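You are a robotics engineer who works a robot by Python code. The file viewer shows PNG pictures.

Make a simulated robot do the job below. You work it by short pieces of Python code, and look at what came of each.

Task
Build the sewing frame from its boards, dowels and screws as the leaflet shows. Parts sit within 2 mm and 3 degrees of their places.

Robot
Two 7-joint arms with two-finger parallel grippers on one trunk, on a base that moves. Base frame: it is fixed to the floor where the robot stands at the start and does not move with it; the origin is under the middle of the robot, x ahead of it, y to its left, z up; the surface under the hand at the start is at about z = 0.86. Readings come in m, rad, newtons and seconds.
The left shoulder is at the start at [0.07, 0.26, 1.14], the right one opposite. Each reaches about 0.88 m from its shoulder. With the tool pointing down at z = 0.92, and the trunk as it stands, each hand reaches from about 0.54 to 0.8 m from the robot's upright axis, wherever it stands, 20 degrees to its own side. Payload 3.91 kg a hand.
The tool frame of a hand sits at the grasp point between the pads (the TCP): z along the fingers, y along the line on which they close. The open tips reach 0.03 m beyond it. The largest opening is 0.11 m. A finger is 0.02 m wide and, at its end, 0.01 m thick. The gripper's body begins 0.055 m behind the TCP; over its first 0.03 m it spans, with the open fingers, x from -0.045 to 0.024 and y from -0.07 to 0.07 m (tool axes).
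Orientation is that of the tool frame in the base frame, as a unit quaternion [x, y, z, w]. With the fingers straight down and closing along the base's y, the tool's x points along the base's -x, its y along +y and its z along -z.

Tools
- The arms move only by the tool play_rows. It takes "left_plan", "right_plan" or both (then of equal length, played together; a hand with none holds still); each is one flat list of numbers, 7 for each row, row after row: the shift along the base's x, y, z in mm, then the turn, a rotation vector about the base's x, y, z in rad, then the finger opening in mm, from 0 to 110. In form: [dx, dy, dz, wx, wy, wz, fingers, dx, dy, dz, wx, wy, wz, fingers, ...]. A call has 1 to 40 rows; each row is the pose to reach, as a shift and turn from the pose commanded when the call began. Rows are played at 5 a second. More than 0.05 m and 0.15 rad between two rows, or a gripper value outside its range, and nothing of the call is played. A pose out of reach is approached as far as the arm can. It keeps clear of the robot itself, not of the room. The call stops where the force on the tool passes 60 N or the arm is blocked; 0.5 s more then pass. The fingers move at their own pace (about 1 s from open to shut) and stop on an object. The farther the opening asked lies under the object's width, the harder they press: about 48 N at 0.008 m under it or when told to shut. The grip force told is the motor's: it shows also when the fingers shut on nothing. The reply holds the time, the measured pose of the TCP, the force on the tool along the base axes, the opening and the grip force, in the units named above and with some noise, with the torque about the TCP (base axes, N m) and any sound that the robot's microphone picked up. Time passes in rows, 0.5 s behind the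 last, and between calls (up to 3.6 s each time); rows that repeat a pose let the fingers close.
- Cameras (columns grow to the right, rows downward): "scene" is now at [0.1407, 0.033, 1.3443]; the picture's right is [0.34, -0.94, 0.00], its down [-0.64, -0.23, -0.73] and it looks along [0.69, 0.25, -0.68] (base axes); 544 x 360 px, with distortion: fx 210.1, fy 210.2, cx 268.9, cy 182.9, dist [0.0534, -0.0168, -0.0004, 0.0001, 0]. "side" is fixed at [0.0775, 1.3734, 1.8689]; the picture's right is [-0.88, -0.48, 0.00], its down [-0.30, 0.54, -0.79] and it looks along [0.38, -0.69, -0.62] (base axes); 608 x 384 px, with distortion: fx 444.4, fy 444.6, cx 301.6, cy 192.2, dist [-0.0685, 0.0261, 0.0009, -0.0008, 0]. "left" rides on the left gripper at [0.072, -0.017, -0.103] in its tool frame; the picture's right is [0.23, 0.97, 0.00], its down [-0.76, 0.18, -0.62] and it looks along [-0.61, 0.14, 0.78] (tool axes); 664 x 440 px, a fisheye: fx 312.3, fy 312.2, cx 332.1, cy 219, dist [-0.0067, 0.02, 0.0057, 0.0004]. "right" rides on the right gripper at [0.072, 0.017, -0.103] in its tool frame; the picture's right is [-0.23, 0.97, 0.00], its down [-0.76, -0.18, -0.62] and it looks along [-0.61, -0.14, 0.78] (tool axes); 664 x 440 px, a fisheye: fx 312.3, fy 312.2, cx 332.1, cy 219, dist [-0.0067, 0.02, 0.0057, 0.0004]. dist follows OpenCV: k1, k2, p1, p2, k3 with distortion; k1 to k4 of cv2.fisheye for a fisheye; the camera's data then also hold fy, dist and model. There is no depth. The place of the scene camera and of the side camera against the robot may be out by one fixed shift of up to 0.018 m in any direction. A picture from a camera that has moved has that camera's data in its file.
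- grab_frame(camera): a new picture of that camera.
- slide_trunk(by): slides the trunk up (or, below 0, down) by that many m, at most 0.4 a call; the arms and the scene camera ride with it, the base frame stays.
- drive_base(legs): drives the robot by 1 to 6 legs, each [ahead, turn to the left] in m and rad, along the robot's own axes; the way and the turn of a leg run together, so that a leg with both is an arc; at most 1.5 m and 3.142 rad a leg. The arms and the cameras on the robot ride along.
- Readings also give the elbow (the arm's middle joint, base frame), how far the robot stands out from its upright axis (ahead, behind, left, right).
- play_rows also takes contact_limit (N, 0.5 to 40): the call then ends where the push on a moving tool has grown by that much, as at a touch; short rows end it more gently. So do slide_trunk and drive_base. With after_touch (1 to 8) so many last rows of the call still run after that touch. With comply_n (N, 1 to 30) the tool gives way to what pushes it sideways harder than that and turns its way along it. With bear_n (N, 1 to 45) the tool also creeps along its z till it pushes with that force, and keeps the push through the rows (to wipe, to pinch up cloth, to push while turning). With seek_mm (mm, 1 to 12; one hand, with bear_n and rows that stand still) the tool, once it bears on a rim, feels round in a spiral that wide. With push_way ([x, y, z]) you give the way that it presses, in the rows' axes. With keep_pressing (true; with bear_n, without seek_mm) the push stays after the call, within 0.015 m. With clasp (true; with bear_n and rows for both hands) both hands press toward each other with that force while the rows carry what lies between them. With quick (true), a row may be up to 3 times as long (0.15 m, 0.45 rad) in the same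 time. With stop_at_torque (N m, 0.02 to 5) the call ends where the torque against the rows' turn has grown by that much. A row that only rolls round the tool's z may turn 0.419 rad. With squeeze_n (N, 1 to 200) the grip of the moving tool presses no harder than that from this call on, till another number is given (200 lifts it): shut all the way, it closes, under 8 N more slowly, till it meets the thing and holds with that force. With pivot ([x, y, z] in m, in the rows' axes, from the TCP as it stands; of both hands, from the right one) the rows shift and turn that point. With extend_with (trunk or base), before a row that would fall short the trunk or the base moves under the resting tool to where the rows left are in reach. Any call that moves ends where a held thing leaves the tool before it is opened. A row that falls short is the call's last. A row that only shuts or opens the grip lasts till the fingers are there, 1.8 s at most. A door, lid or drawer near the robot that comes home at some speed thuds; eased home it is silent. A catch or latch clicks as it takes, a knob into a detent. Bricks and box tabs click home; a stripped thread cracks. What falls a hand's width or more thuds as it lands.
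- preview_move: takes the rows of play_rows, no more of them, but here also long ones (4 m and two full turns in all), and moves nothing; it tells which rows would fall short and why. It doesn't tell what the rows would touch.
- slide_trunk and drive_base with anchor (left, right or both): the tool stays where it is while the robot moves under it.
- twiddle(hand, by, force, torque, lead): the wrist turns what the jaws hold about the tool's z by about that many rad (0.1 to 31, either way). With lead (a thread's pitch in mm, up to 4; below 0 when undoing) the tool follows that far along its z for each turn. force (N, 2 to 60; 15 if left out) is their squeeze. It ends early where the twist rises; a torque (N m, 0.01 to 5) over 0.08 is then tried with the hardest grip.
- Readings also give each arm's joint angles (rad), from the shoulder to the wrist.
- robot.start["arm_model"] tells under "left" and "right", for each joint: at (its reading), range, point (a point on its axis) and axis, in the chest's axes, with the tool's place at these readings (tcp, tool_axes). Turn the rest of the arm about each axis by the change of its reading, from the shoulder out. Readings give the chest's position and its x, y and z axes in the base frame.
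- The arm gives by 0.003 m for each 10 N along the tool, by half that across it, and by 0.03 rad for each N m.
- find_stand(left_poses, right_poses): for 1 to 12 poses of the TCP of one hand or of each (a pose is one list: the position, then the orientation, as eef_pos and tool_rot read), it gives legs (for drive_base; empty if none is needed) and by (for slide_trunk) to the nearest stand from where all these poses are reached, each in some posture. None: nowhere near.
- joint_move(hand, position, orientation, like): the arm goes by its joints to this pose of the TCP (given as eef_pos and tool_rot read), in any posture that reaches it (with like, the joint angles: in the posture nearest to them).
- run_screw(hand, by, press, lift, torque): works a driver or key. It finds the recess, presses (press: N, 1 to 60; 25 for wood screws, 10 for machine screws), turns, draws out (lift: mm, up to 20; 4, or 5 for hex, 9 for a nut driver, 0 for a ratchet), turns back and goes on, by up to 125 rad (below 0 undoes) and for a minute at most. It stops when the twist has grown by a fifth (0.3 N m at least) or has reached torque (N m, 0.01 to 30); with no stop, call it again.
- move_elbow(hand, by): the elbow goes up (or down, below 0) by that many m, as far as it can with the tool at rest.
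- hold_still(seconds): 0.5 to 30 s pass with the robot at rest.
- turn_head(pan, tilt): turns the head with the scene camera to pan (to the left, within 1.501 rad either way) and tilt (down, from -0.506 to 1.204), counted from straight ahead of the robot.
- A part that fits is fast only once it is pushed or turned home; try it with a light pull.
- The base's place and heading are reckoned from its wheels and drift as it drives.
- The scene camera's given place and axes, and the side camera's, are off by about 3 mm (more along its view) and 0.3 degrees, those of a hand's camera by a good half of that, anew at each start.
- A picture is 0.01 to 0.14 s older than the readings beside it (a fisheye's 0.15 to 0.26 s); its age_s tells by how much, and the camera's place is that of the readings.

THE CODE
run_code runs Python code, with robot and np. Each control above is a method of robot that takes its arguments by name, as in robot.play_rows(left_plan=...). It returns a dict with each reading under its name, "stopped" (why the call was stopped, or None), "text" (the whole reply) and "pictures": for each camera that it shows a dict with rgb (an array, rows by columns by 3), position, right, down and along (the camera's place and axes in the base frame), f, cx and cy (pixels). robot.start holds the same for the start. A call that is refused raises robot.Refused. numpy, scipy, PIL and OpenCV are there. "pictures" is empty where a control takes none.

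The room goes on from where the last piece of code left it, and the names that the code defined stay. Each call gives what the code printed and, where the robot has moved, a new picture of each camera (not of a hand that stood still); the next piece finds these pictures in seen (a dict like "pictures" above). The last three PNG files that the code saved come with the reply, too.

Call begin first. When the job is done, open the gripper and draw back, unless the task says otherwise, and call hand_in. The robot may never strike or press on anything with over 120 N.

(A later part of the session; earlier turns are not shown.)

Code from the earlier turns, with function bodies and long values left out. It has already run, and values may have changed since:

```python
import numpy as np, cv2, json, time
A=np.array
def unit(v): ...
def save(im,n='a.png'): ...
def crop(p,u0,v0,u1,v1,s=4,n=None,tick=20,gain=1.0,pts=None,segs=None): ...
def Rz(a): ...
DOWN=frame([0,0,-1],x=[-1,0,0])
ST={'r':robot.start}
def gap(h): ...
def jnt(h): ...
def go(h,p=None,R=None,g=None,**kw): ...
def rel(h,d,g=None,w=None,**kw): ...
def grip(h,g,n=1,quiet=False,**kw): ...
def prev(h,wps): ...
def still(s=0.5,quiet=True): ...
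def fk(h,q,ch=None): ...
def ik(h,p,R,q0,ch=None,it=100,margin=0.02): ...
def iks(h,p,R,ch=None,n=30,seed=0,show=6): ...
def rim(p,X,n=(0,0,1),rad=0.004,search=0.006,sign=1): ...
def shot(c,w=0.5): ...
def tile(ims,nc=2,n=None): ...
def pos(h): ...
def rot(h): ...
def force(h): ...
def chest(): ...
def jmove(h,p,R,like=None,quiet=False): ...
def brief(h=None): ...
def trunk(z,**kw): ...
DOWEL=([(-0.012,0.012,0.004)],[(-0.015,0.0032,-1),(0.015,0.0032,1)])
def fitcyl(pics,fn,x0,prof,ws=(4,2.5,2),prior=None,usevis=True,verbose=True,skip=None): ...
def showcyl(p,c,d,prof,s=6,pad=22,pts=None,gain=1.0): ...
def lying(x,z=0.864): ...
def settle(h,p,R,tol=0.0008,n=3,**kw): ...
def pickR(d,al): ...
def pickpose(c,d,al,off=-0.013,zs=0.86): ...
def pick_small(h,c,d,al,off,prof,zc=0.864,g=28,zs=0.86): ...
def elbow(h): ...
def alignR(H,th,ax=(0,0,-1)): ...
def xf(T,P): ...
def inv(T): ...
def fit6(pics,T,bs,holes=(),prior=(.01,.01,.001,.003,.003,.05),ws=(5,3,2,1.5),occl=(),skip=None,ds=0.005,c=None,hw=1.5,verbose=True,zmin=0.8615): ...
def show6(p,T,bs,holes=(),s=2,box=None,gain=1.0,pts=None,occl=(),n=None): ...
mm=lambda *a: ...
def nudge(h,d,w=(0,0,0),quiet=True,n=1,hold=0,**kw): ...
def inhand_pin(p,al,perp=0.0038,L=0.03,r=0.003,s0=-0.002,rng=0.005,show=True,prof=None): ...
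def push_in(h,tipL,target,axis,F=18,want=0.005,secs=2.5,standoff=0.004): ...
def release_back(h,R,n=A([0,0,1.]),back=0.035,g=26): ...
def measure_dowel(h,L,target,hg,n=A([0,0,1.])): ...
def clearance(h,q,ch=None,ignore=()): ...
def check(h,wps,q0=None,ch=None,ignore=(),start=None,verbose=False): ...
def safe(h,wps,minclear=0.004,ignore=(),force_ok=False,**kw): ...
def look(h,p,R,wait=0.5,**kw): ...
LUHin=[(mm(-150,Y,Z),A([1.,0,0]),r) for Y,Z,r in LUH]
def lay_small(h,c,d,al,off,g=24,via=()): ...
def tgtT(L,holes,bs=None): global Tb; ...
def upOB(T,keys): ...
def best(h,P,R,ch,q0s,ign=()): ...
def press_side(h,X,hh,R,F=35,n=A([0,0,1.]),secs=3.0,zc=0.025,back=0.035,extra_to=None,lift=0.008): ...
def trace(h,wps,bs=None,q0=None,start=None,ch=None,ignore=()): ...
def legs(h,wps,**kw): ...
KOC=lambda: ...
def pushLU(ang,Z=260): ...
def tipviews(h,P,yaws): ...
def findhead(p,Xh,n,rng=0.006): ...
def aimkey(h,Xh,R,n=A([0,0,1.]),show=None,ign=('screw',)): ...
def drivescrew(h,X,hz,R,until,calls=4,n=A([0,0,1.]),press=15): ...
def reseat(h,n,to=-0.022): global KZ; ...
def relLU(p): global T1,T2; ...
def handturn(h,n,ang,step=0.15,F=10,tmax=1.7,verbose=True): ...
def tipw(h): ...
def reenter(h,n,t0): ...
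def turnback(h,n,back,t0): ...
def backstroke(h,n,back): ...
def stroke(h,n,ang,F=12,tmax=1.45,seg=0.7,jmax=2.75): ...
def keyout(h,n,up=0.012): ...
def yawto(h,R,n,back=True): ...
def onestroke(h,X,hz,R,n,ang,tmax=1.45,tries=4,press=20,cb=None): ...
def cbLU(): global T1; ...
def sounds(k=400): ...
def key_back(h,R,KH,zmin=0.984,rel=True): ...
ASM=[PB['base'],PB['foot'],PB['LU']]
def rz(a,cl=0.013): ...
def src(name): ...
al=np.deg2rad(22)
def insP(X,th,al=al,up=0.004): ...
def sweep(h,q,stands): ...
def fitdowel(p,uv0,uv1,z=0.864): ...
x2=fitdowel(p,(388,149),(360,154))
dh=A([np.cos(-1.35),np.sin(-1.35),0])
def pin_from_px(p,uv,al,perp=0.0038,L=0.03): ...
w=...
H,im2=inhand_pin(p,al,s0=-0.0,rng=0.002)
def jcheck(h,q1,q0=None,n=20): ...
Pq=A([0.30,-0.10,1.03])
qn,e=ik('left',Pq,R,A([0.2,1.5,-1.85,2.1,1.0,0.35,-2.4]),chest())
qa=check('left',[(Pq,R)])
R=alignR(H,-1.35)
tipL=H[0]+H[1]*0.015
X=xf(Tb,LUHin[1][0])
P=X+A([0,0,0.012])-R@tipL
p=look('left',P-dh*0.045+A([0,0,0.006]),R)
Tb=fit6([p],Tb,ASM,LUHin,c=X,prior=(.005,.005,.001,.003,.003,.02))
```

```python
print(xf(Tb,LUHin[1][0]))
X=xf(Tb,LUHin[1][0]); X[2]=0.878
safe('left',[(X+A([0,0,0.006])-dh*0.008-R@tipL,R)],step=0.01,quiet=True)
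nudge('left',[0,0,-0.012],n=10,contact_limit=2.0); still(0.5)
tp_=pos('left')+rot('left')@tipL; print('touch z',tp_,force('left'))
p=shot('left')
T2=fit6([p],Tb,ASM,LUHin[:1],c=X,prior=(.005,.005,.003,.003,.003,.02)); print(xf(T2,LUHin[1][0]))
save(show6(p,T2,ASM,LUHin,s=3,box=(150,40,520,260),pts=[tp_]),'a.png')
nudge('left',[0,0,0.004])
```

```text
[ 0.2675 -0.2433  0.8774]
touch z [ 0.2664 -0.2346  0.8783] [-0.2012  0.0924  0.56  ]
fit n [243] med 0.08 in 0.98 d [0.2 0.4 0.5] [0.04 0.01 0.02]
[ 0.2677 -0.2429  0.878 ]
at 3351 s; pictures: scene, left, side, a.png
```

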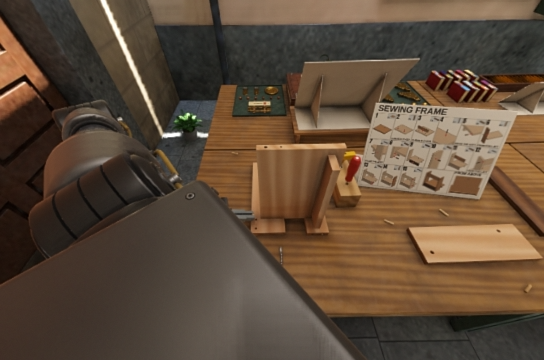

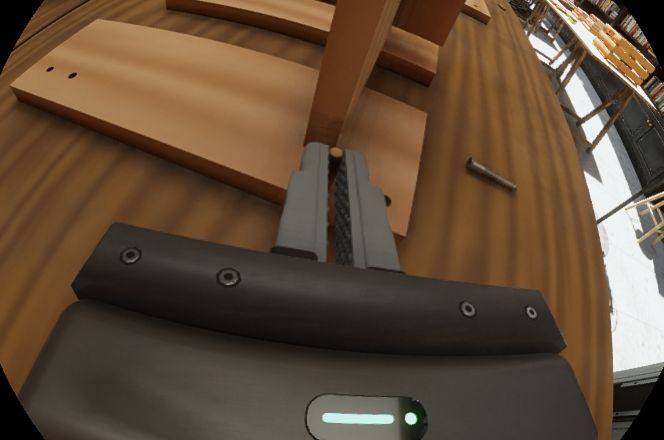

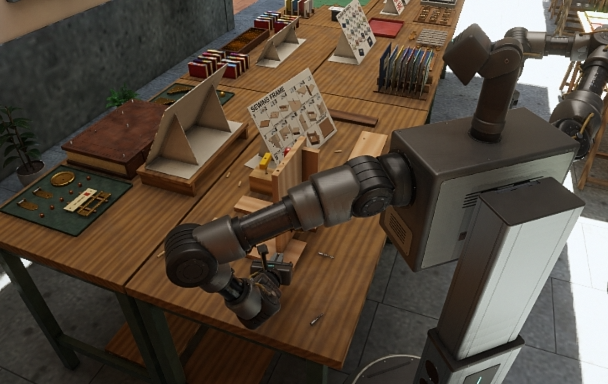

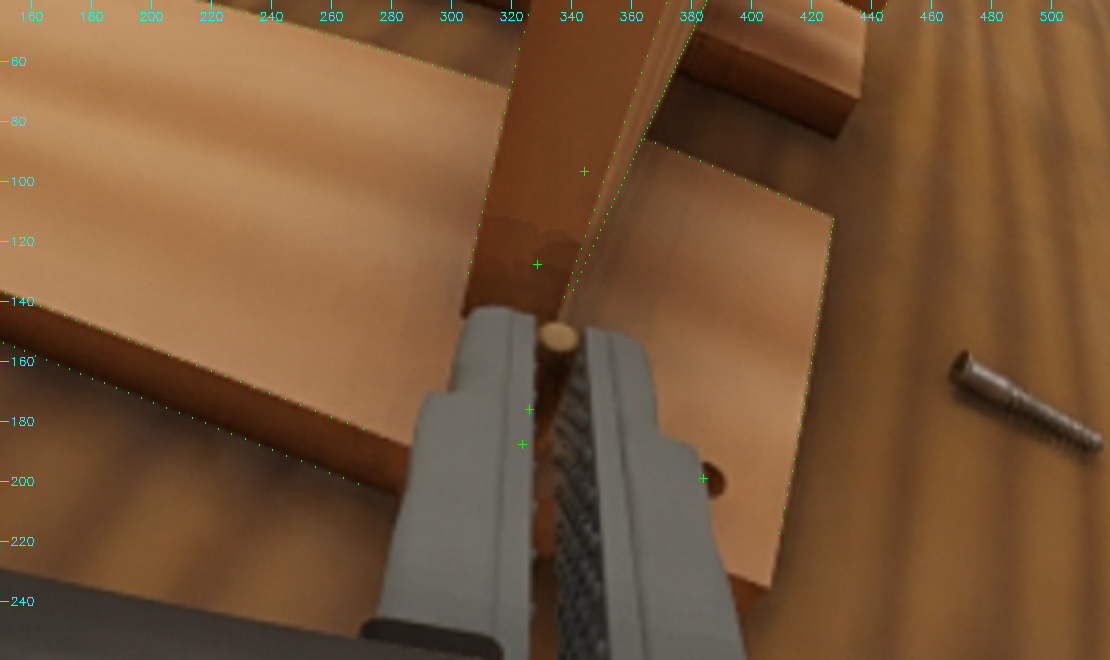

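```python
Tb=T2
LA=[mm(-150,17,16.0),mm(-150,17,50.1)]
p,X,dep=push_in('left',tipL,tgtT(LA[1],[]),[0,0,-1],F=18)
save(show6(p,Tb,ASM,LUHin,s=3,box=(150,40,520,260)),'a.png')
```

```text
fit n [248] med 0.08 in 0.98 d [ 0.9 -1.4  0.7] [-0.02 -0.08 -0.05]
  err [ 0.73 -7.94  0.5 ]
fit n [242] med 0.07 in 0.98 d [-1.6  1.  -0.7] [0.06 0.05 0.01]
  err [ 0.18  0.66 -0.18]
fit n [239] med 0.08 in 0.97 d [ 0.4 -0.9  0.3] [-0.05 -0.   -0.02]
  err [-0.39  0.05  0.08]
first touch [-0.7 -0.9 -4.2] [-1.1 -1.1  0.2]
press moved [ 0.1 -0.2 -5.2] F [-1.9 -0.2 13. ] T [-0.39 -0.04 -0.07] None
fit n [230] med 0.08 in 0.97 d [-0.4  0.1  0.4] [ 0.   -0.03 -0.08]
after press [-0.3 -1.1 -9.3] depth 9.3 [-1.9  0.7 16.5]
at 3360 s; pictures: scene, left, side, a.png
```

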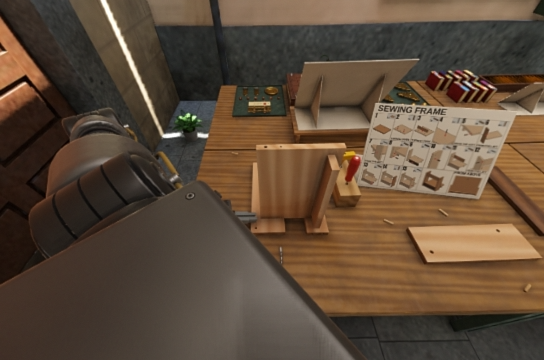

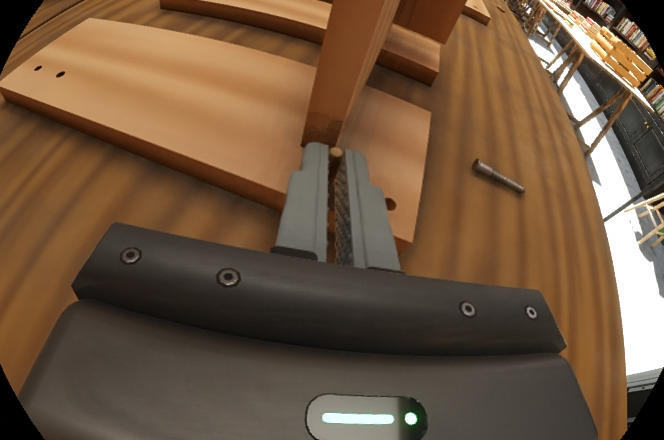

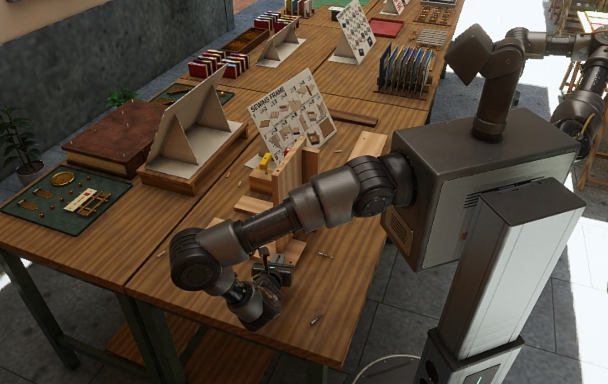

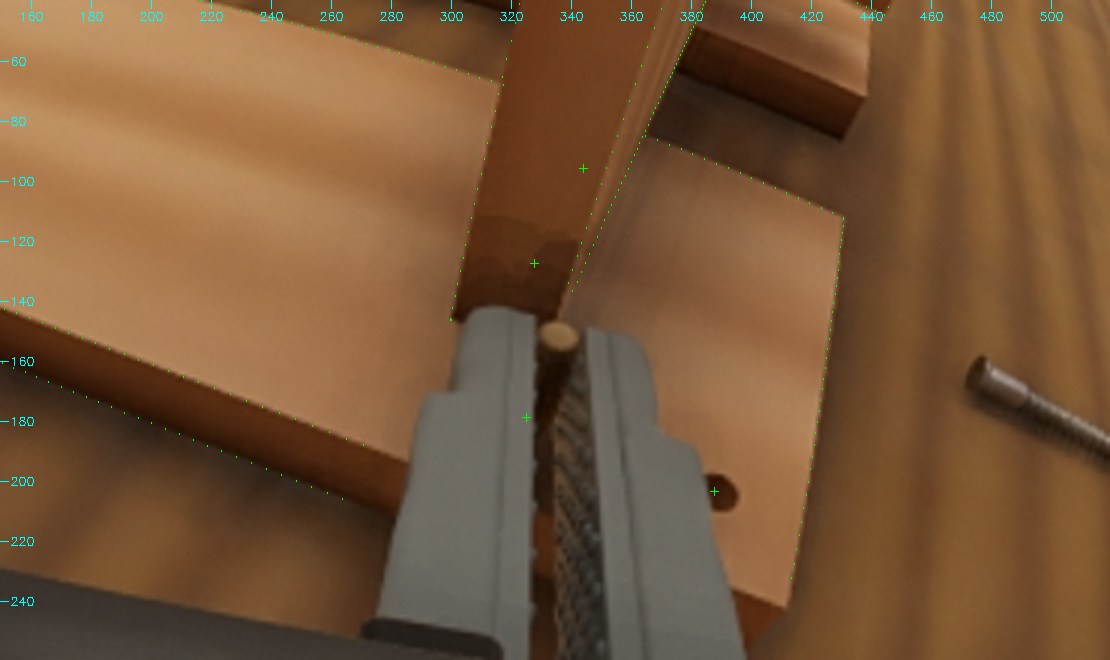

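```python
release_back('left',R)
X,hh,im=measure_dowel('left',LA[1],tgtT(LA[1],[]),0.0205)
press_side('left',X-dh*0.001,hh,R,F=38,zc=0.028)
grip('left',30,1,quiet=True)
X,hh,im2=measure_dowel('left',LA[1],tgtT(LA[1],[]),0.018)
save(tile([im,im2],2),'a.png')
```

```text
fit n [228] med 0.09 in 0.99 d [ 0.6  1.1 -0.5] [-0.02  0.05  0.03]
height 20.8
touch at 22.2, pressed to 17.5 with [-0.9  5.2 39.1] None
fit n [248] med 0.07 in 0.97 d [ 0.4 -1.   0.1] [0.01 0.04 0.03]
height 17.7
at 3381 s; pictures: scene, left, side, a.png
```

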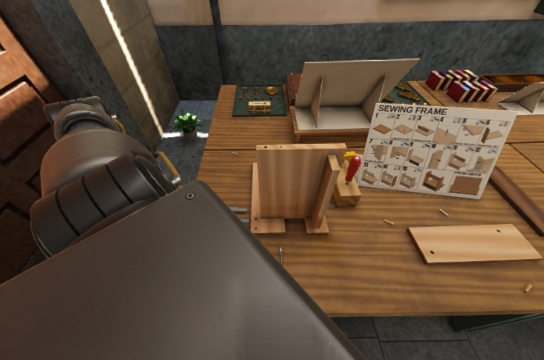

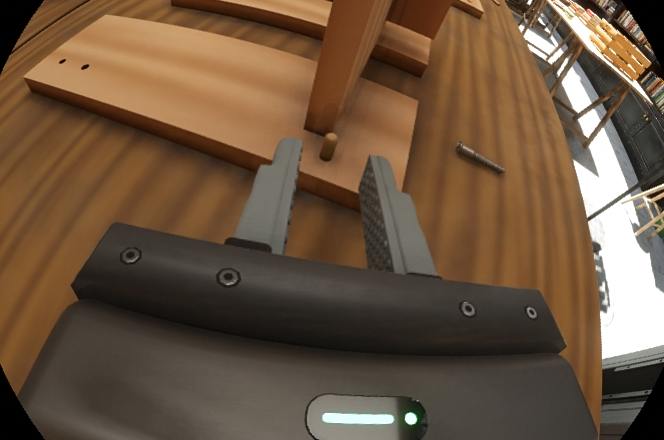

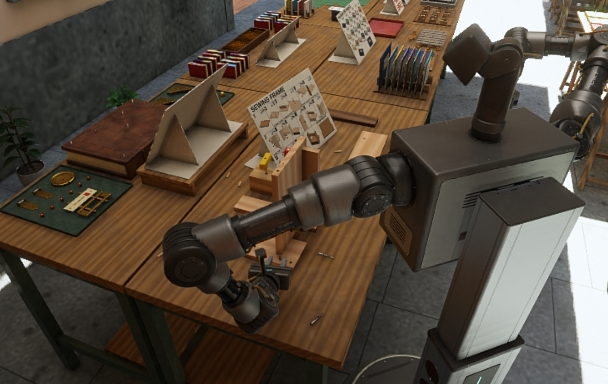

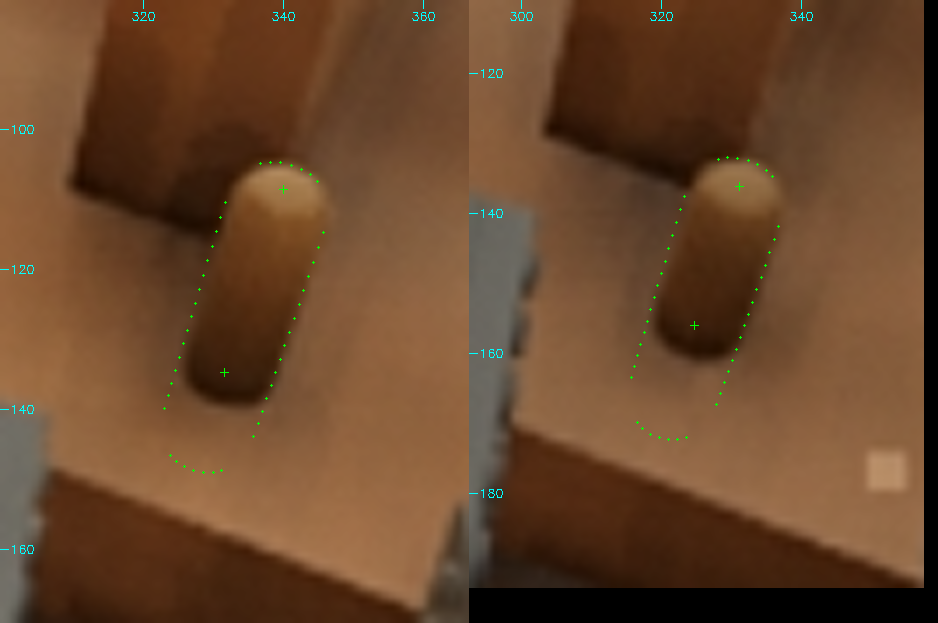

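```python
c,d=lying(x2); Pp,Rp=pickpose(c,d,al,-0.014)
safe('left',[(Pq,R)],quiet=True)
wb=[(A([0.34,-0.06,0.99]),Rz(-1.35-np.pi)@DOWN),(A([0.42,-0.05,0.99]),Rz(-3.0)@DOWN),(A([0.55,-0.08,0.97]),Rz(-2.0)@DOWN),(Pp+A([0,0,0.03]),Rp),(Pp,Rp)]
q=trace('left',wb); print(prev('left',wb))
```

```text
[ 0.34 -0.06  0.99] [-0.54  2.28 -0.81  2.26 -0.08 -0.09 -1.58] e0.000 m0.23 elb1.39 0.126 camera base | self 9.000 
[ 0.42 -0.05  0.99] [-0.5   2.2  -0.72  1.98 -0.22  0.15 -0.12] e0.000 m0.28 elb1.48 0.132 forearm base | self 9.000 
[ 0.55 -0.08  0.97] [-0.85  2.09 -0.22  1.43 -0.46  0.46  0.78] e0.000 m0.30 elb1.40 0.165 body table | self 9.000 
[ 0.633 -0.125  0.922] [-1.14  2.03 -0.12  1.08  0.1   0.86  1.15] e0.057 m0.01 elb1.35 0.134 body table | self 9.000 
[ 0.633 -0.125  0.892] [-1.14  2.02 -0.13  1.12  0.1   0.82  1.13] e0.078 m0.01 elb1.34 0.128 body table | self 9.000 
every row is in reach
at 3382 s; pictures: scene, left, side
```

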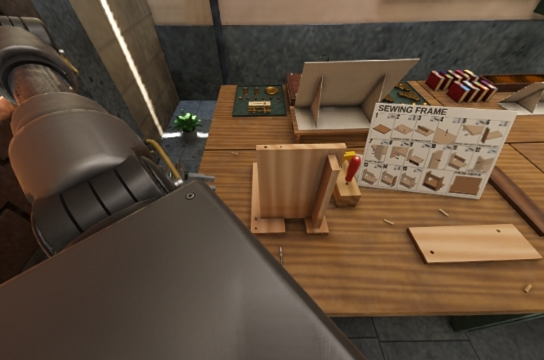

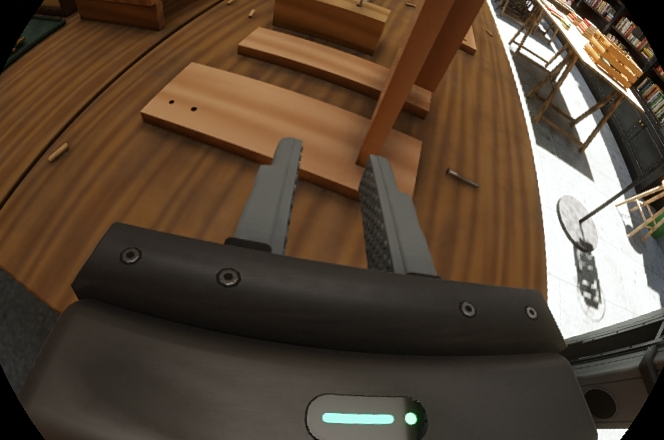

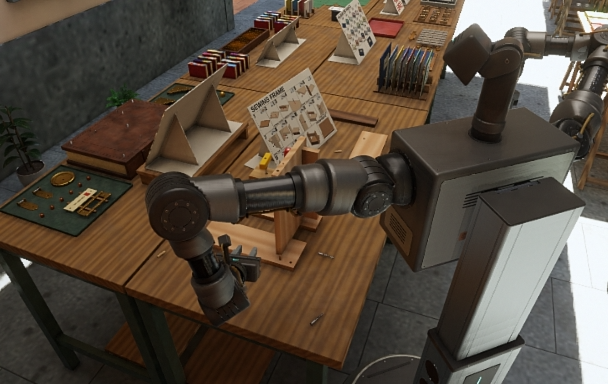

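```python
Pp2,Rp2=pickpose(c,-d,al,-0.014)
wb2=[(A([0.42,-0.08,0.99]),Rz(-1.5+np.pi)@DOWN),(A([0.55,-0.11,0.97]),Rz(1.3)@DOWN),(Pp2+A([0,0,0.03]),Rp2),(Pp2,Rp2)]
q=trace('left',wb2); print(prev('left',wb2))
qs=iks('left',Pp2,Rp2,show=4); qs=iks('left',Pp,Rp,show=4)
```

```text
[ 0.42 -0.08  0.99] [-0.58  2.25 -0.63  2.   -0.21  0.14 -1.68] e0.000 m0.31 elb1.39 0.147 forearm base | self 9.000 
[ 0.55 -0.11  0.97] [-0.95  2.26 -0.36  1.46 -0.15  0.49 -1.97] e0.000 m0.20 elb1.42 0.153 upper base | self 9.000 
[ 0.624 -0.156  0.922] [-1.14  2.36 -0.03  1.29 -0.66  0.44 -2.04] e0.075 m0.01 elb1.38 0.123 upper base | self 9.000 
[ 0.624 -0.156  0.892] [-1.14  2.32 -0.02  1.32 -0.66  0.4  -2.03] e0.098 m0.01 elb1.38 0.124 upper base | self 9.000 
every row is in reach
[ 1.37  0.44  2.04  0.72  0.92  0.46 -0.74] m 0.52 elbow [ 0.37 -0.26  1.23]
[ 1.34  0.45  1.96  0.66  1.    0.4  -0.64] m 0.46 elbow [ 0.37 -0.25  1.22]
[ 1.4   0.44  2.11  0.76  0.84  0.49 -0.82] m 0.45 elbow [ 0.37 -0.26  1.23]
[ 1.4   0.44  2.13  0.77  0.82  0.5  -0.84] m 0.44 elbow [ 0.37 -0.26  1.23]
[ 0.79  0.77  1.    0.4  -0.23 -1.61 -1.87] m 0.36 elbow [ 0.35 -0.1   1.14]
[ 1.14  0.94 -2.31  0.21 -0.41  1.25  0.7 ] m 0.17 elbow [ 0.37 -0.1   1.18]
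[ 1.14  0.94 -2.31  0.21 -0.41  1.25  0.7 ] m 0.17 elbow [ 0.37 -0.1   1.18]
[ 1.14  0.94 -2.31  0.21 -0.41  1.25  0.7 ] m 0.17 elbow [ 0.37 -0.1   1.18]
at 3382 s; pictures: scene, side
```

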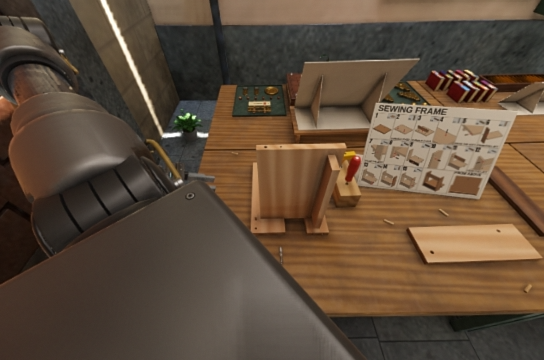

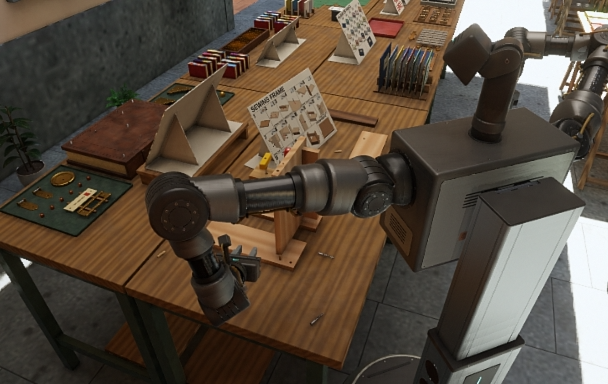

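```python
legs('left',wb2[:1]); brief('left'); print(elbow('left'))
for q0 in ([1.4,1.5,-1.8,1.3,-0.8,0.2,-1.5],[0.5,1.8,-1.4,1.3,-0.3,0.3,-1.5],[-0.5,2.0,-0.5,1.2,0,0.5,-1.9],[0,1.5,0,1,0,0.5,-1.9]):
    print(best('left',Pp2,Rp2,chest(),[A(q0,float)],('table',)))
print(prev('left',wb2[1:]))
```

```text
left p [ 0.4216 -0.0798  0.9895] z [-0.007  0.002 -1.   ] x [ 0.068 -0.998 -0.002] gap 0.03 0.0 F [-0.5 -0.9  0. ] T [-0.02  0.02  0.  ] j [-0.58  2.25 -0.62  1.99 -0.22  0.15 -1.69]
[ 0.3396 -0.0449  1.4769]
[ 1.36  0.77 -2.22  0.5  -1.18  0.24 -2.68] e0.000 m0.29 elb 1.22 cl 0.014 upper base
[ 1.26  0.71 -1.89  0.21 -1.28  0.07 -2.96] e0.000 m0.05 elb 1.20 cl -0.013 upper base
[-1.13  2.48 -0.36  1.43 -0.23  0.39 -1.78] e0.093 m0.02 elb 1.40 cl 0.119 upper base
[-1.13  2.43 -0.23  1.34 -0.47  0.48 -1.95] e0.105 m0.02 elb 1.39 cl 0.120 upper base
every row is in reach
at 3385 s; pictures: scene, left, side
```

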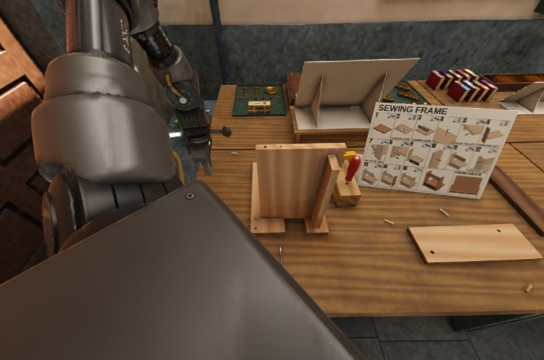

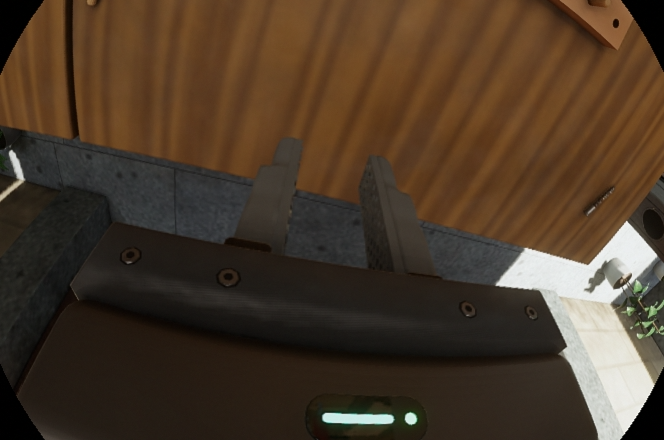

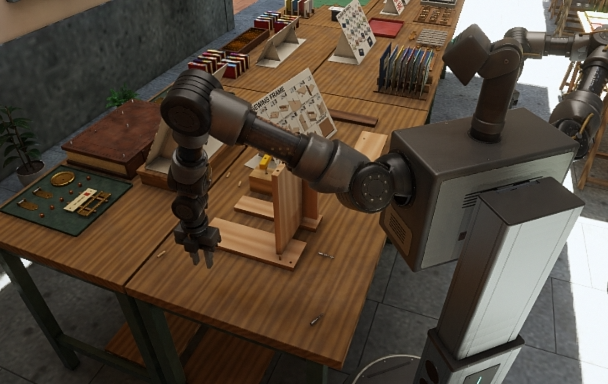

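```python
Pm=A([0.46,-0.04,1.03]); Rm=Rz(-2.6)@DOWN
safe('left',[(Pm,Rm)],quiet=True)
qn2,e=ik('left',Pm,Rm,A([1.2,1.7,-1.6,1.8,-1.2,-0.06,-0.1]),chest()); print(qn2,e); jcheck('left',qn2)
jmove('left',Pm,Rm,like=qn2)
trunk(1.27)
wb=[(A([0.55,-0.08,0.97]),Rz(-2.0)@DOWN),(Pp+A([0,0,0.04]),Rp),(Pp,Rp)]
q=trace('left',wb); print(prev('left',wb))
```

```text
[ 1.0643  1.7108 -1.1823  1.7566 -1.4461  0.0455 -0.1007] 0.0
jcheck (0.206, 'forearm', 'base', np.float64(0.0)) tcp range [ 0.46 -0.04  1.02] [0.46 0.   1.04]
left p [ 0.4607 -0.0407  1.0288] z [-0.001  0.004 -1.   ] x [0.856 0.516 0.001] gap 0.03 0.0 F [-0.7  0.2  0.1] T [-0.03  0.    0.  ] j [ 1.02  1.71 -1.15  1.76 -1.44  0.05 -0.1 ]
stand [-0.2305 -0.2484 -0.8664  1.2708] None
[ 0.55 -0.08  0.97] [ 1.58  1.42 -1.72  1.25 -1.44  0.05  0.27] e0.006 m0.01 elb1.27 0.157 upper base | self 9.000 
[ 0.633 -0.125  0.932] [ 1.41  0.98 -2.38  0.3  -0.87  1.22  0.34] e0.000 m0.08 elb1.21 0.063 upper base | self 9.000 
[ 0.633 -0.125  0.892] [ 1.27  0.96 -2.34  0.26 -0.65  1.23  0.51] e0.000 m0.21 elb1.18 0.057 upper base | self 9.000 
left hand would fall short: row 2, 3 (row 2: joint 1 at its end (1 is at the shoulder); short by 0.026 m and 0.105 rad; another posture of the arm reaches the last pose; with extend_with the robot looks for a place from which the rows are in reach)
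at 3393 s; pictures: scene, right, left, side
```

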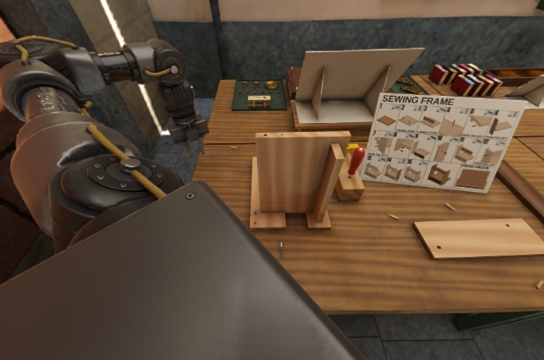

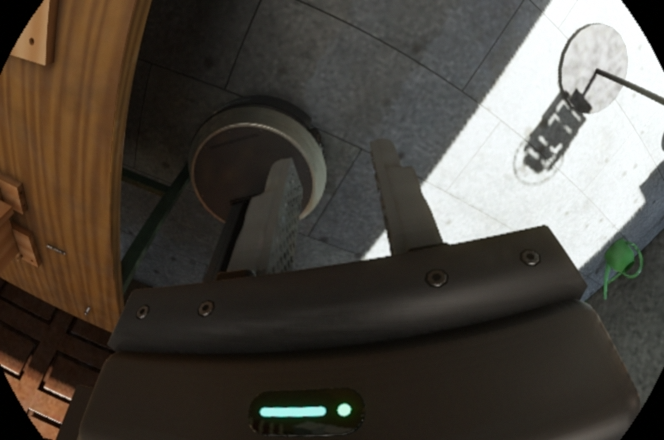

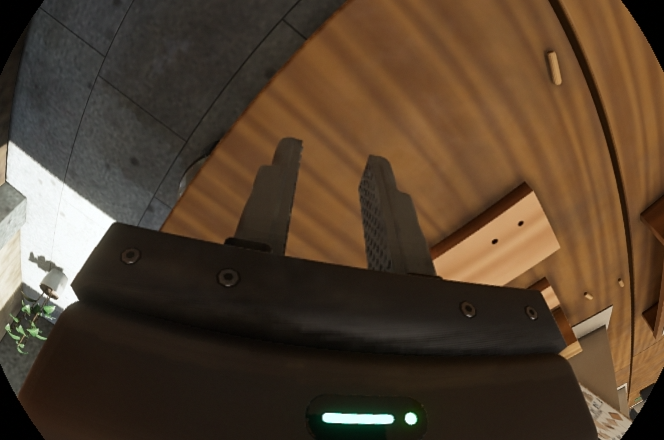

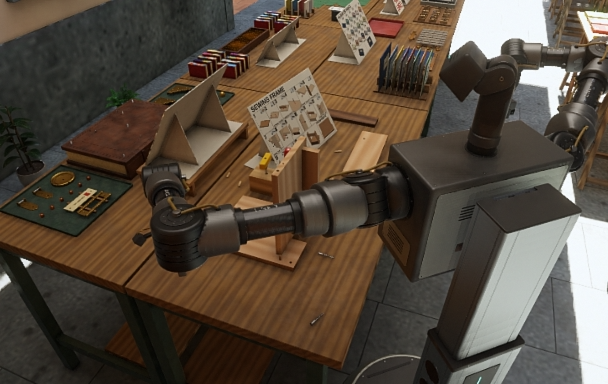

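```python
open('lib33.py','w').write('''
def endpose(c,e,al,off=-0.004):
    return pickpose(c,unit(e),al,off)
def pick_ends(h,x,e_hint,al=0.45,g=48,via=()):
    def ps(x):
        c,d=lying(x); e=np.cross([0,0,1.],d); e=e*np.sign(e@A(e_hint,float)); return c,d,e,endpose(c,e,al)
    c,d,e,(P,R)=ps(x)
    legs(h,list(via)); safe(h,[(P+A([0,0,0.03])-e*0.012,R)],g=g,quiet=True,step=0.02)
    p=shot(h); x=fitcyl([p],lambda x:lying(x),x,DOWEL,prior=[.003,.003,.1]); print('refit',x); c,d,e,(P,R)=ps(x)
    im=showcyl(p,c,d,DOWEL)
    safe(h,[(P+A([0,0,0.012]),R)],quiet=True,step=0.008); settle(h,P+A([0,0,0.012]),R)
    go(h,P+A([0,0,-0.004]),R,step=0.0015,contact_limit=2.5,quiet=True); print('touch',np.round((pos(h)-P)*1000,1),bool(ST['r']['stopped']),np.round(force(h),1))
    if pos(h)[2]-P[2]>0.004: raise Exception('touched high')
    if force(h)[2]>1.0: rel(h,[0,0,0.0004],quiet=True)
    grip(h,0,2,quiet=True,squeeze_n=20); print('gap',gap(h),np.round(force(h),1))
    nudge(h,[0,0,0.05],n=5,squeeze_n=200)
    return im
''')
exec(open('lib33.py').read())
e=A([np.cos(x2[2]+np.pi/2),np.sin(x2[2]+np.pi/2),0]); Pe,Re=endpose(lying(x2)[0],e,0.45)
wb=[(A([0.52,-0.08,0.98]),Rz(-1.3)@pickR([1,0,0],0.2)),(Pe+A([0,0,0.05]),Re),(Pe,Re)]
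q=trace('left',wb); print(prev('left',wb))
```

```text
[ 0.52 -0.08  0.98] [ 1.08  1.62 -1.23  1.52 -1.25  0.13  1.05] e0.000 m0.03 elb1.27 0.169 body table | self 9.000 
[ 0.621 -0.138  0.942] [ 1.05  1.43 -1.27  1.38 -0.94 -0.24  2.03] e0.000 m0.27 elb1.24 0.110 body LU | self 9.000 
[ 0.621 -0.138  0.892] [ 0.96  1.39 -1.33  1.32 -0.79 -0.22  2.02] e0.000 m0.60 elb1.22 0.065 body LU | self 9.000 
every row is in reach
at 3393 s; pictures: scene, side
```

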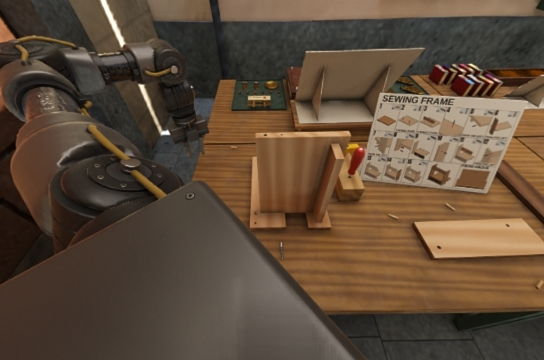

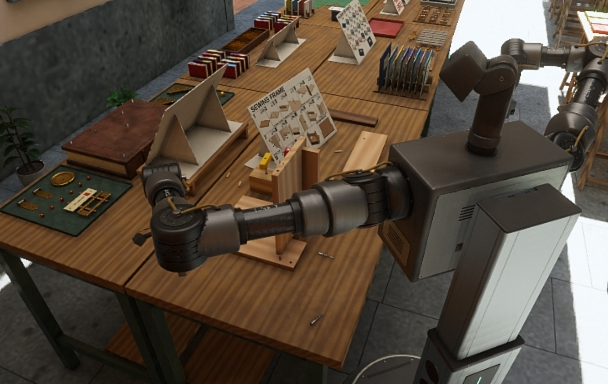

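```python
im=pick_ends('left',x2,e,via=wb[:1])
p=shot('left'); save(tile([im,crop(p,250,100,420,220,5) if False else p['rgb'][100:240,240:430].repeat(4,0).repeat(4,1)],2),'a.png'); brief('left')
```

```text
n [34] med 0.15 in 0.97
refit [ 0.6293 -0.1416 -1.8233]
touch [ 0.  -1.4  0.3] True [ 0.1 -0.3 -0.4]
gap 0.0293 [ 0.1 -0.1  0.6]
left p [ 0.6198 -0.14    0.9419] z [ 0.424 -0.111 -0.899] x [-0.871  0.222 -0.438] gap 0.0287 45.7 F [-0.2 -0.1 -0.3] T [-0.04 -0.01  0.  ] j [ 0.9   1.42 -1.1   1.38 -0.96 -0.28  2.05]
at 3407 s; pictures: scene, left, side, a.png
```

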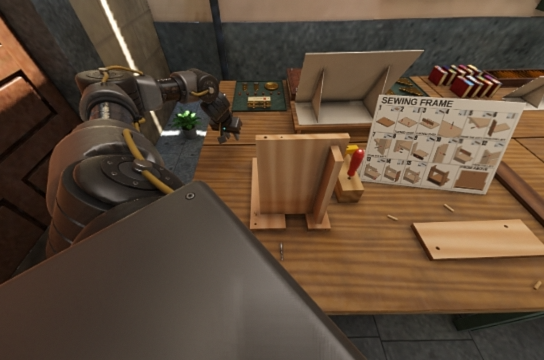

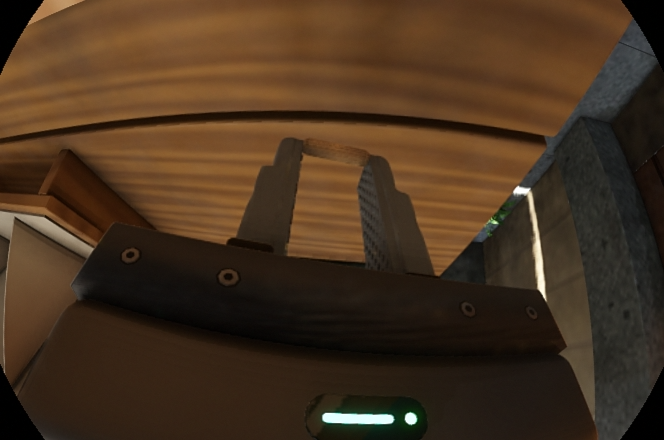

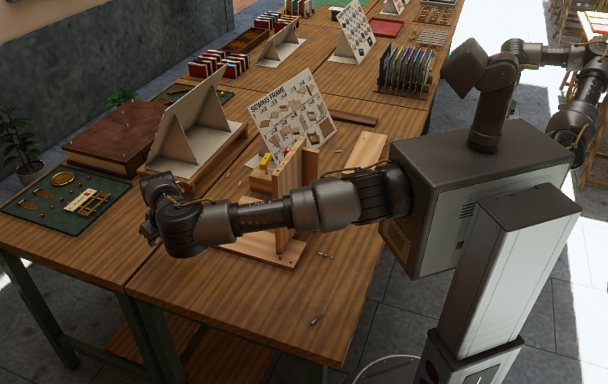

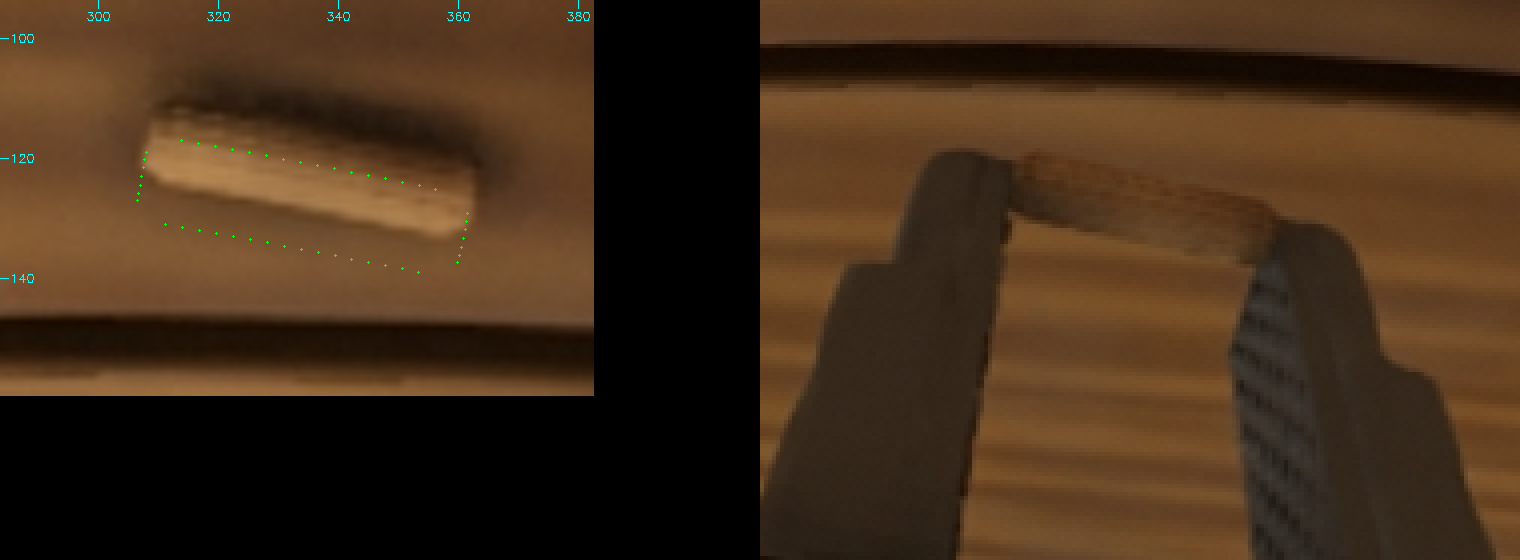

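```python
cN=A([0.50,-0.09,0.864]); eN=A([np.cos(0.2),np.sin(0.2),0])
lay_small('left',cN,eN,0.45,-0.0005,g=44)
p=shot('left')
x2=fitcyl([p],lambda x:lying(x),[cN[0],cN[1],0.2-np.pi/2],DOWEL,prior=[.002,.002,.05],ws=(2.5,2,2)); print(x2)
save(showcyl(p,*lying(x2),DOWEL),'a.png')
c,d=lying(x2); Pp,Rp=pickpose(c,d,al,-0.014)
wb=[(Pp+A([0,0,0.05]),Rz(-0.6)@pickR([1,0,0],0.3)),(Pp+A([0,0,0.04]),Rp),(Pp,Rp)]
q=trace('left',wb); print(prev('left',wb))
```

```text
laid at [ 1.6  0.7 -0.7] [ 0.4 -0.4  0.6]
n [44] med 0.54 in 0.62
[ 0.501  -0.0901 -1.3127]
[ 0.497 -0.075  0.942] [ 0.69  1.74 -1.19  1.8  -0.78 -0.08  1.92] e0.000 m0.25 elb1.28 0.122 body table | self 9.000 
[ 0.497 -0.075  0.932] [ 0.63  1.74 -1.24  1.64 -0.61  0.27  1.15] e0.000 m0.73 elb1.31 0.114 body table | self 9.000 
[ 0.497 -0.075  0.892] [ 0.6   1.67 -1.3   1.58 -0.52  0.25  1.13] e0.000 m0.86 elb1.29 0.074 body table | self 9.000 
every row is in reach
at 3414 s; pictures: scene, left, side, a.png
```

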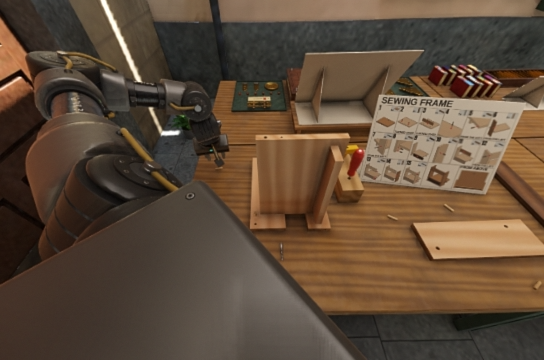

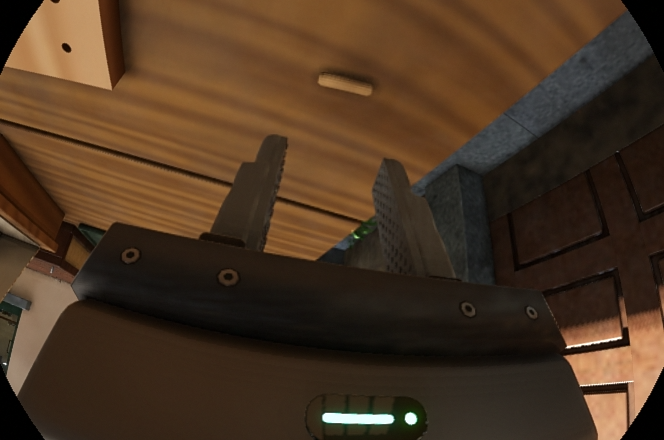

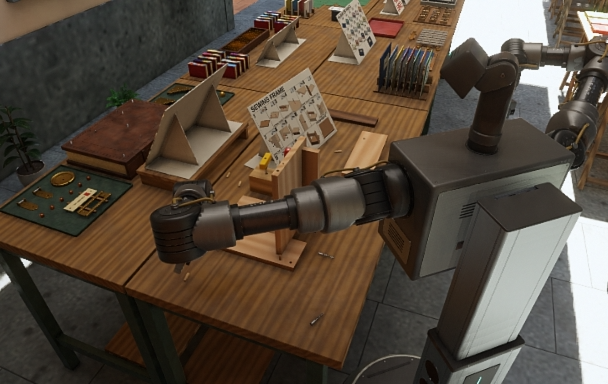

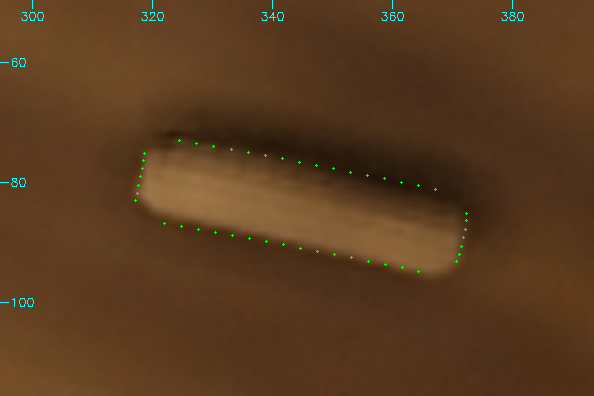

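```python
legs('left',wb[:1])
H,im=pick_small('left',c,d,al,-0.014,DOWEL)
legs('left',[(A([0.48,-0.06,0.99]),Rz(-2.0)@DOWN),(A([0.42,-0.05,0.99]),Rz(-3.2)@DOWN)])
trunk(1.31)
legs('left',[(A([0.36,-0.07,1.03]),Rz(-1.35-np.pi)@DOWN)]); brief('left')
R=alignR(H,-1.35)
qn,e_=ik('left',Pq,R,A([0.16,1.83,-1.93,2.15,1.16,0.42,-2.15]),chest()); print(qn,e_); jcheck('left',qn)
print(check('left',[(Pq,R)]))
save(im,'a.png')
```

```text
n [45] med 0.41 in 0.60
refit [ 0.4989 -0.088  -1.3604]
touch [0.3 1.  0.6] True [-0.6  0.9 -0.5]
gap 0.006 [0.1 0.2 0.4]
stand [-0.2285 -0.2499 -0.8664  1.312 ] None
left p [ 0.3599 -0.0709  1.0307] z [ 0.003 -0.003 -1.   ] x [ 0.218 -0.976  0.003] gap 0.006 48.1 F [-0.5 -0.  -0.3] T [0.02 0.02 0.  ] j [ 0.44  1.89 -0.87  2.22 -1.08 -0.01 -1.61]
[ 0.1602  1.8015 -1.941   2.1291  1.1695  0.419  -2.1503] 0.0
jcheck (0.101, 'camera', 'base', np.float64(0.37)) tcp range [ 0.29 -0.15  0.97] [ 0.36 -0.07  1.03]
{'clear': 0.132, 'part': 'camera', 'what': 'base', 'err': 0.0, 'elbow': 1.355, 'q': array([ 1.19,  2.09, -2.39,  2.15,  0.46,  0.48, -2.23]), 'tight': []}
at 3433 s; pictures: scene, right, left, side, a.png
```

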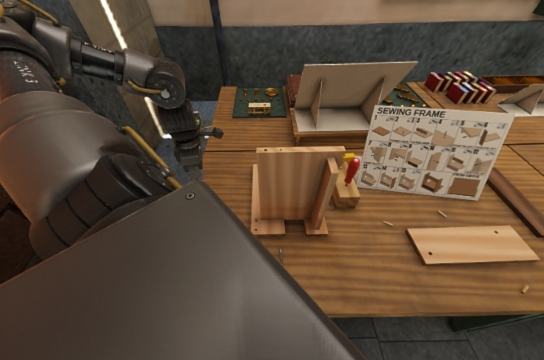

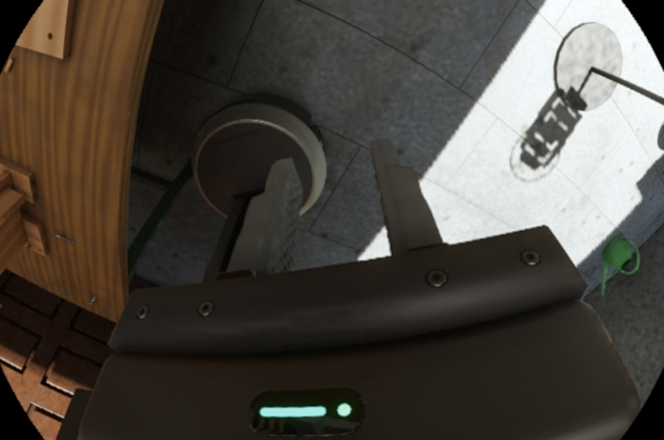

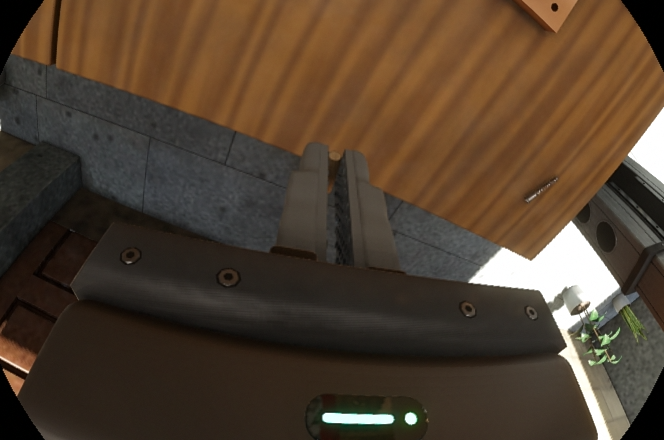

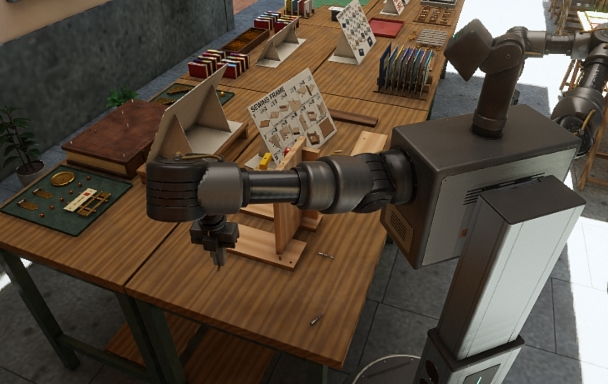

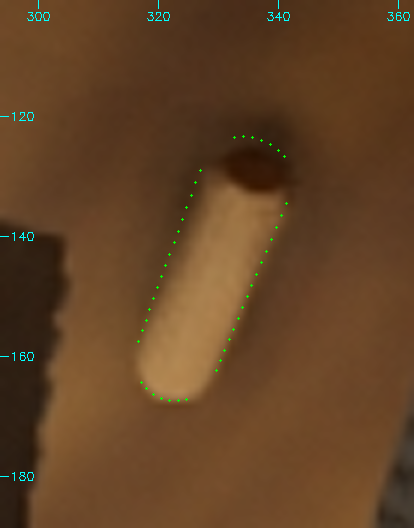

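```python
safe('left',[(Pq,R)],quiet=True); jcheck('left',qn); jmove('left',Pq,R,like=qn)
p=shot('left'); H,im2=inhand_pin(p,al,s0=0.0005,rng=0.003); tipL=H[0]+H[1]*0.015
X=xf(Tb,LA[0]); P=X+A([0,0,0.012])-R@tipL
p=look('left',P-dh*0.06+A([0,0,0.004]),R); brief('left')
Tb=fit6([p],Tb,ASM,LUHin[4:],c=X,prior=(.005,.005,.001,.003,.003,.02)); upOB(Tb,['base','foot','LU'])
uv,Xr,dia,rms=rim(p,xf(Tb,LA[0]),A([0,0,1.]),rad=0.0038,search=0.003); print(np.round(xf(inv(Tb),Xr)*1000,1),dia,rms)
save(tile([im2,show6(p,Tb,ASM,LUHin,s=3,box=(150,0,520,220))],2),'a.png')
```

```text
jcheck (0.147, 'body', 'table', np.float64(0.0)) tcp range [ 0.3  -0.1   1.03] [ 0.31 -0.09  1.04]
left p [ 0.2997 -0.0997  1.0296] z [ 0.198 -0.907 -0.372] x [ 0.083 -0.362  0.928] gap 0.006 47.7 F [ 0.2 -0.   0.2] T [-0.02  0.03  0.01] j [ 0.15  1.8  -1.93  2.13  1.17  0.42 -2.15]
end at s=1.8 y=0.2 score 34
left p [ 0.2144 -0.1582  0.928 ] z [ 0.202 -0.908 -0.367] x [ 0.081 -0.358  0.93 ] gap 0.006 47.9 F [-0.1 -0.3  0.4] T [ 0.01 -0.   -0.03] j [ 0.09  1.41 -1.98  2.14  1.23  0.22 -2.48]
fit n [285] med 0.08 in 0.98 d [-0.6  0.4  0.1] [-0.07 -0.07 -0.09]
[-150.    17.    15.9] 0.0072921885769347125 0.1528748211533089
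at 3441 s; pictures: scene, left, side
```

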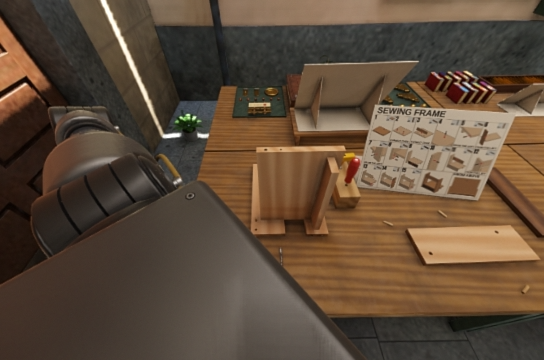

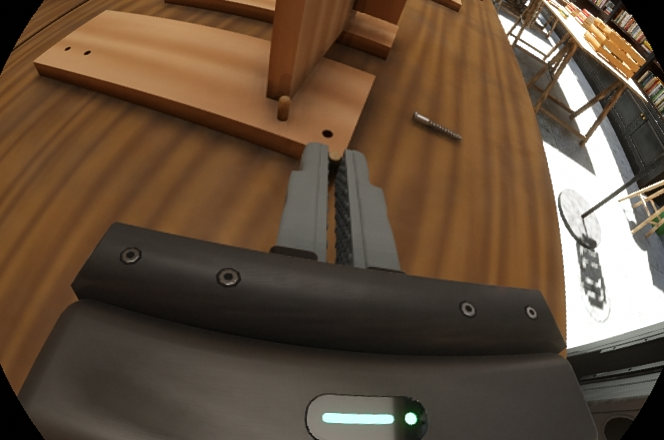

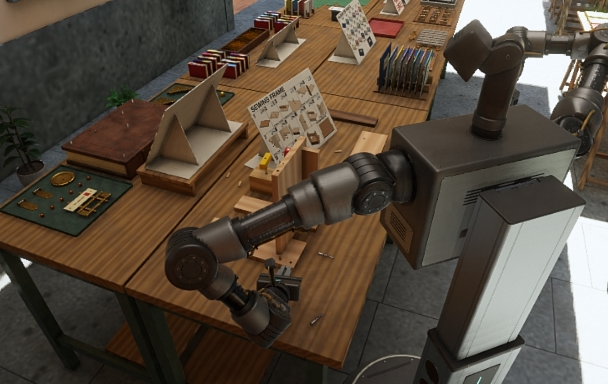

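```python
X=xf(Tb,LA[0])
safe('left',[(X+A([0,0,0.006])-R@tipL,R)],step=0.01,quiet=True,contact_limit=4)
p,X,dep=push_in('left',tipL,tgtT(LA[0],[]),[0,0,-1],F=18)
if dep>0.005:
    release_back('left',R,g=22)
    X,hh,im=measure_dowel('left',LA[0],tgtT(LA[0],[]),0.0205)
    press_side('left',X,hh,R,F=38,zc=0.026)
    grip('left',40,1,quiet=True)
    X,hh,im2=measure_dowel('left',LA[0],tgtT(LA[0],[]),0.018)
    save(tile([im,im2],2),'b.png')
```

```text
fit n [231] med 0.07 in 0.99 d [-0.6 -0.2 -0.8] [0.08 0.01 0.16]
  err [ 0.4   0.13 -2.83]
fit n [224] med 0.07 in 1.00 d [ 0.9  0.1 -0.3] [ 0.03 -0.06 -0.02]
  err [-0.51  0.22  0.23]
fit n [225] med 0.07 in 0.99 d [0.4 0.2 0.6] [-0.09  0.02 -0.03]
  err [ 0.42 -0.88  0.16]
fit n [223] med 0.07 in 0.99 d [-0.4 -0.  -0.1] [0.02 0.02 0.05]
  err [ 0.19  0.64 -0.55]
first touch [ 0.6 -1.1 -2.6] [-0.2  0.1 -0.7]
press moved [ -0.4   0.  -10.1] F [-0.5  1.5 12.1] T [-0.32 -0.02 -0.05] None
fit n [207] med 0.09 in 0.98 d [-0.3  1.3 -0.3] [ 0.09  0.03 -0.24]
after press [ -0.   -1.8 -12.3] depth 12.3 [-0.6  1.1 14.9]
fit n [198] med 0.06 in 0.98 d [0.3 0.7 0.2] [-0.07 -0.03 -0.02]
height 20.2
touch at 20.5, pressed to 15.9 with [-1.  -1.3 37.6] None
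fit n [244] med 0.07 in 0.98 d [-0.1  1.1 -0.4] [ 0.04  0.02 -0.2 ]
height 18.0
at 3474 s; pictures: scene, left, side, b.png
```

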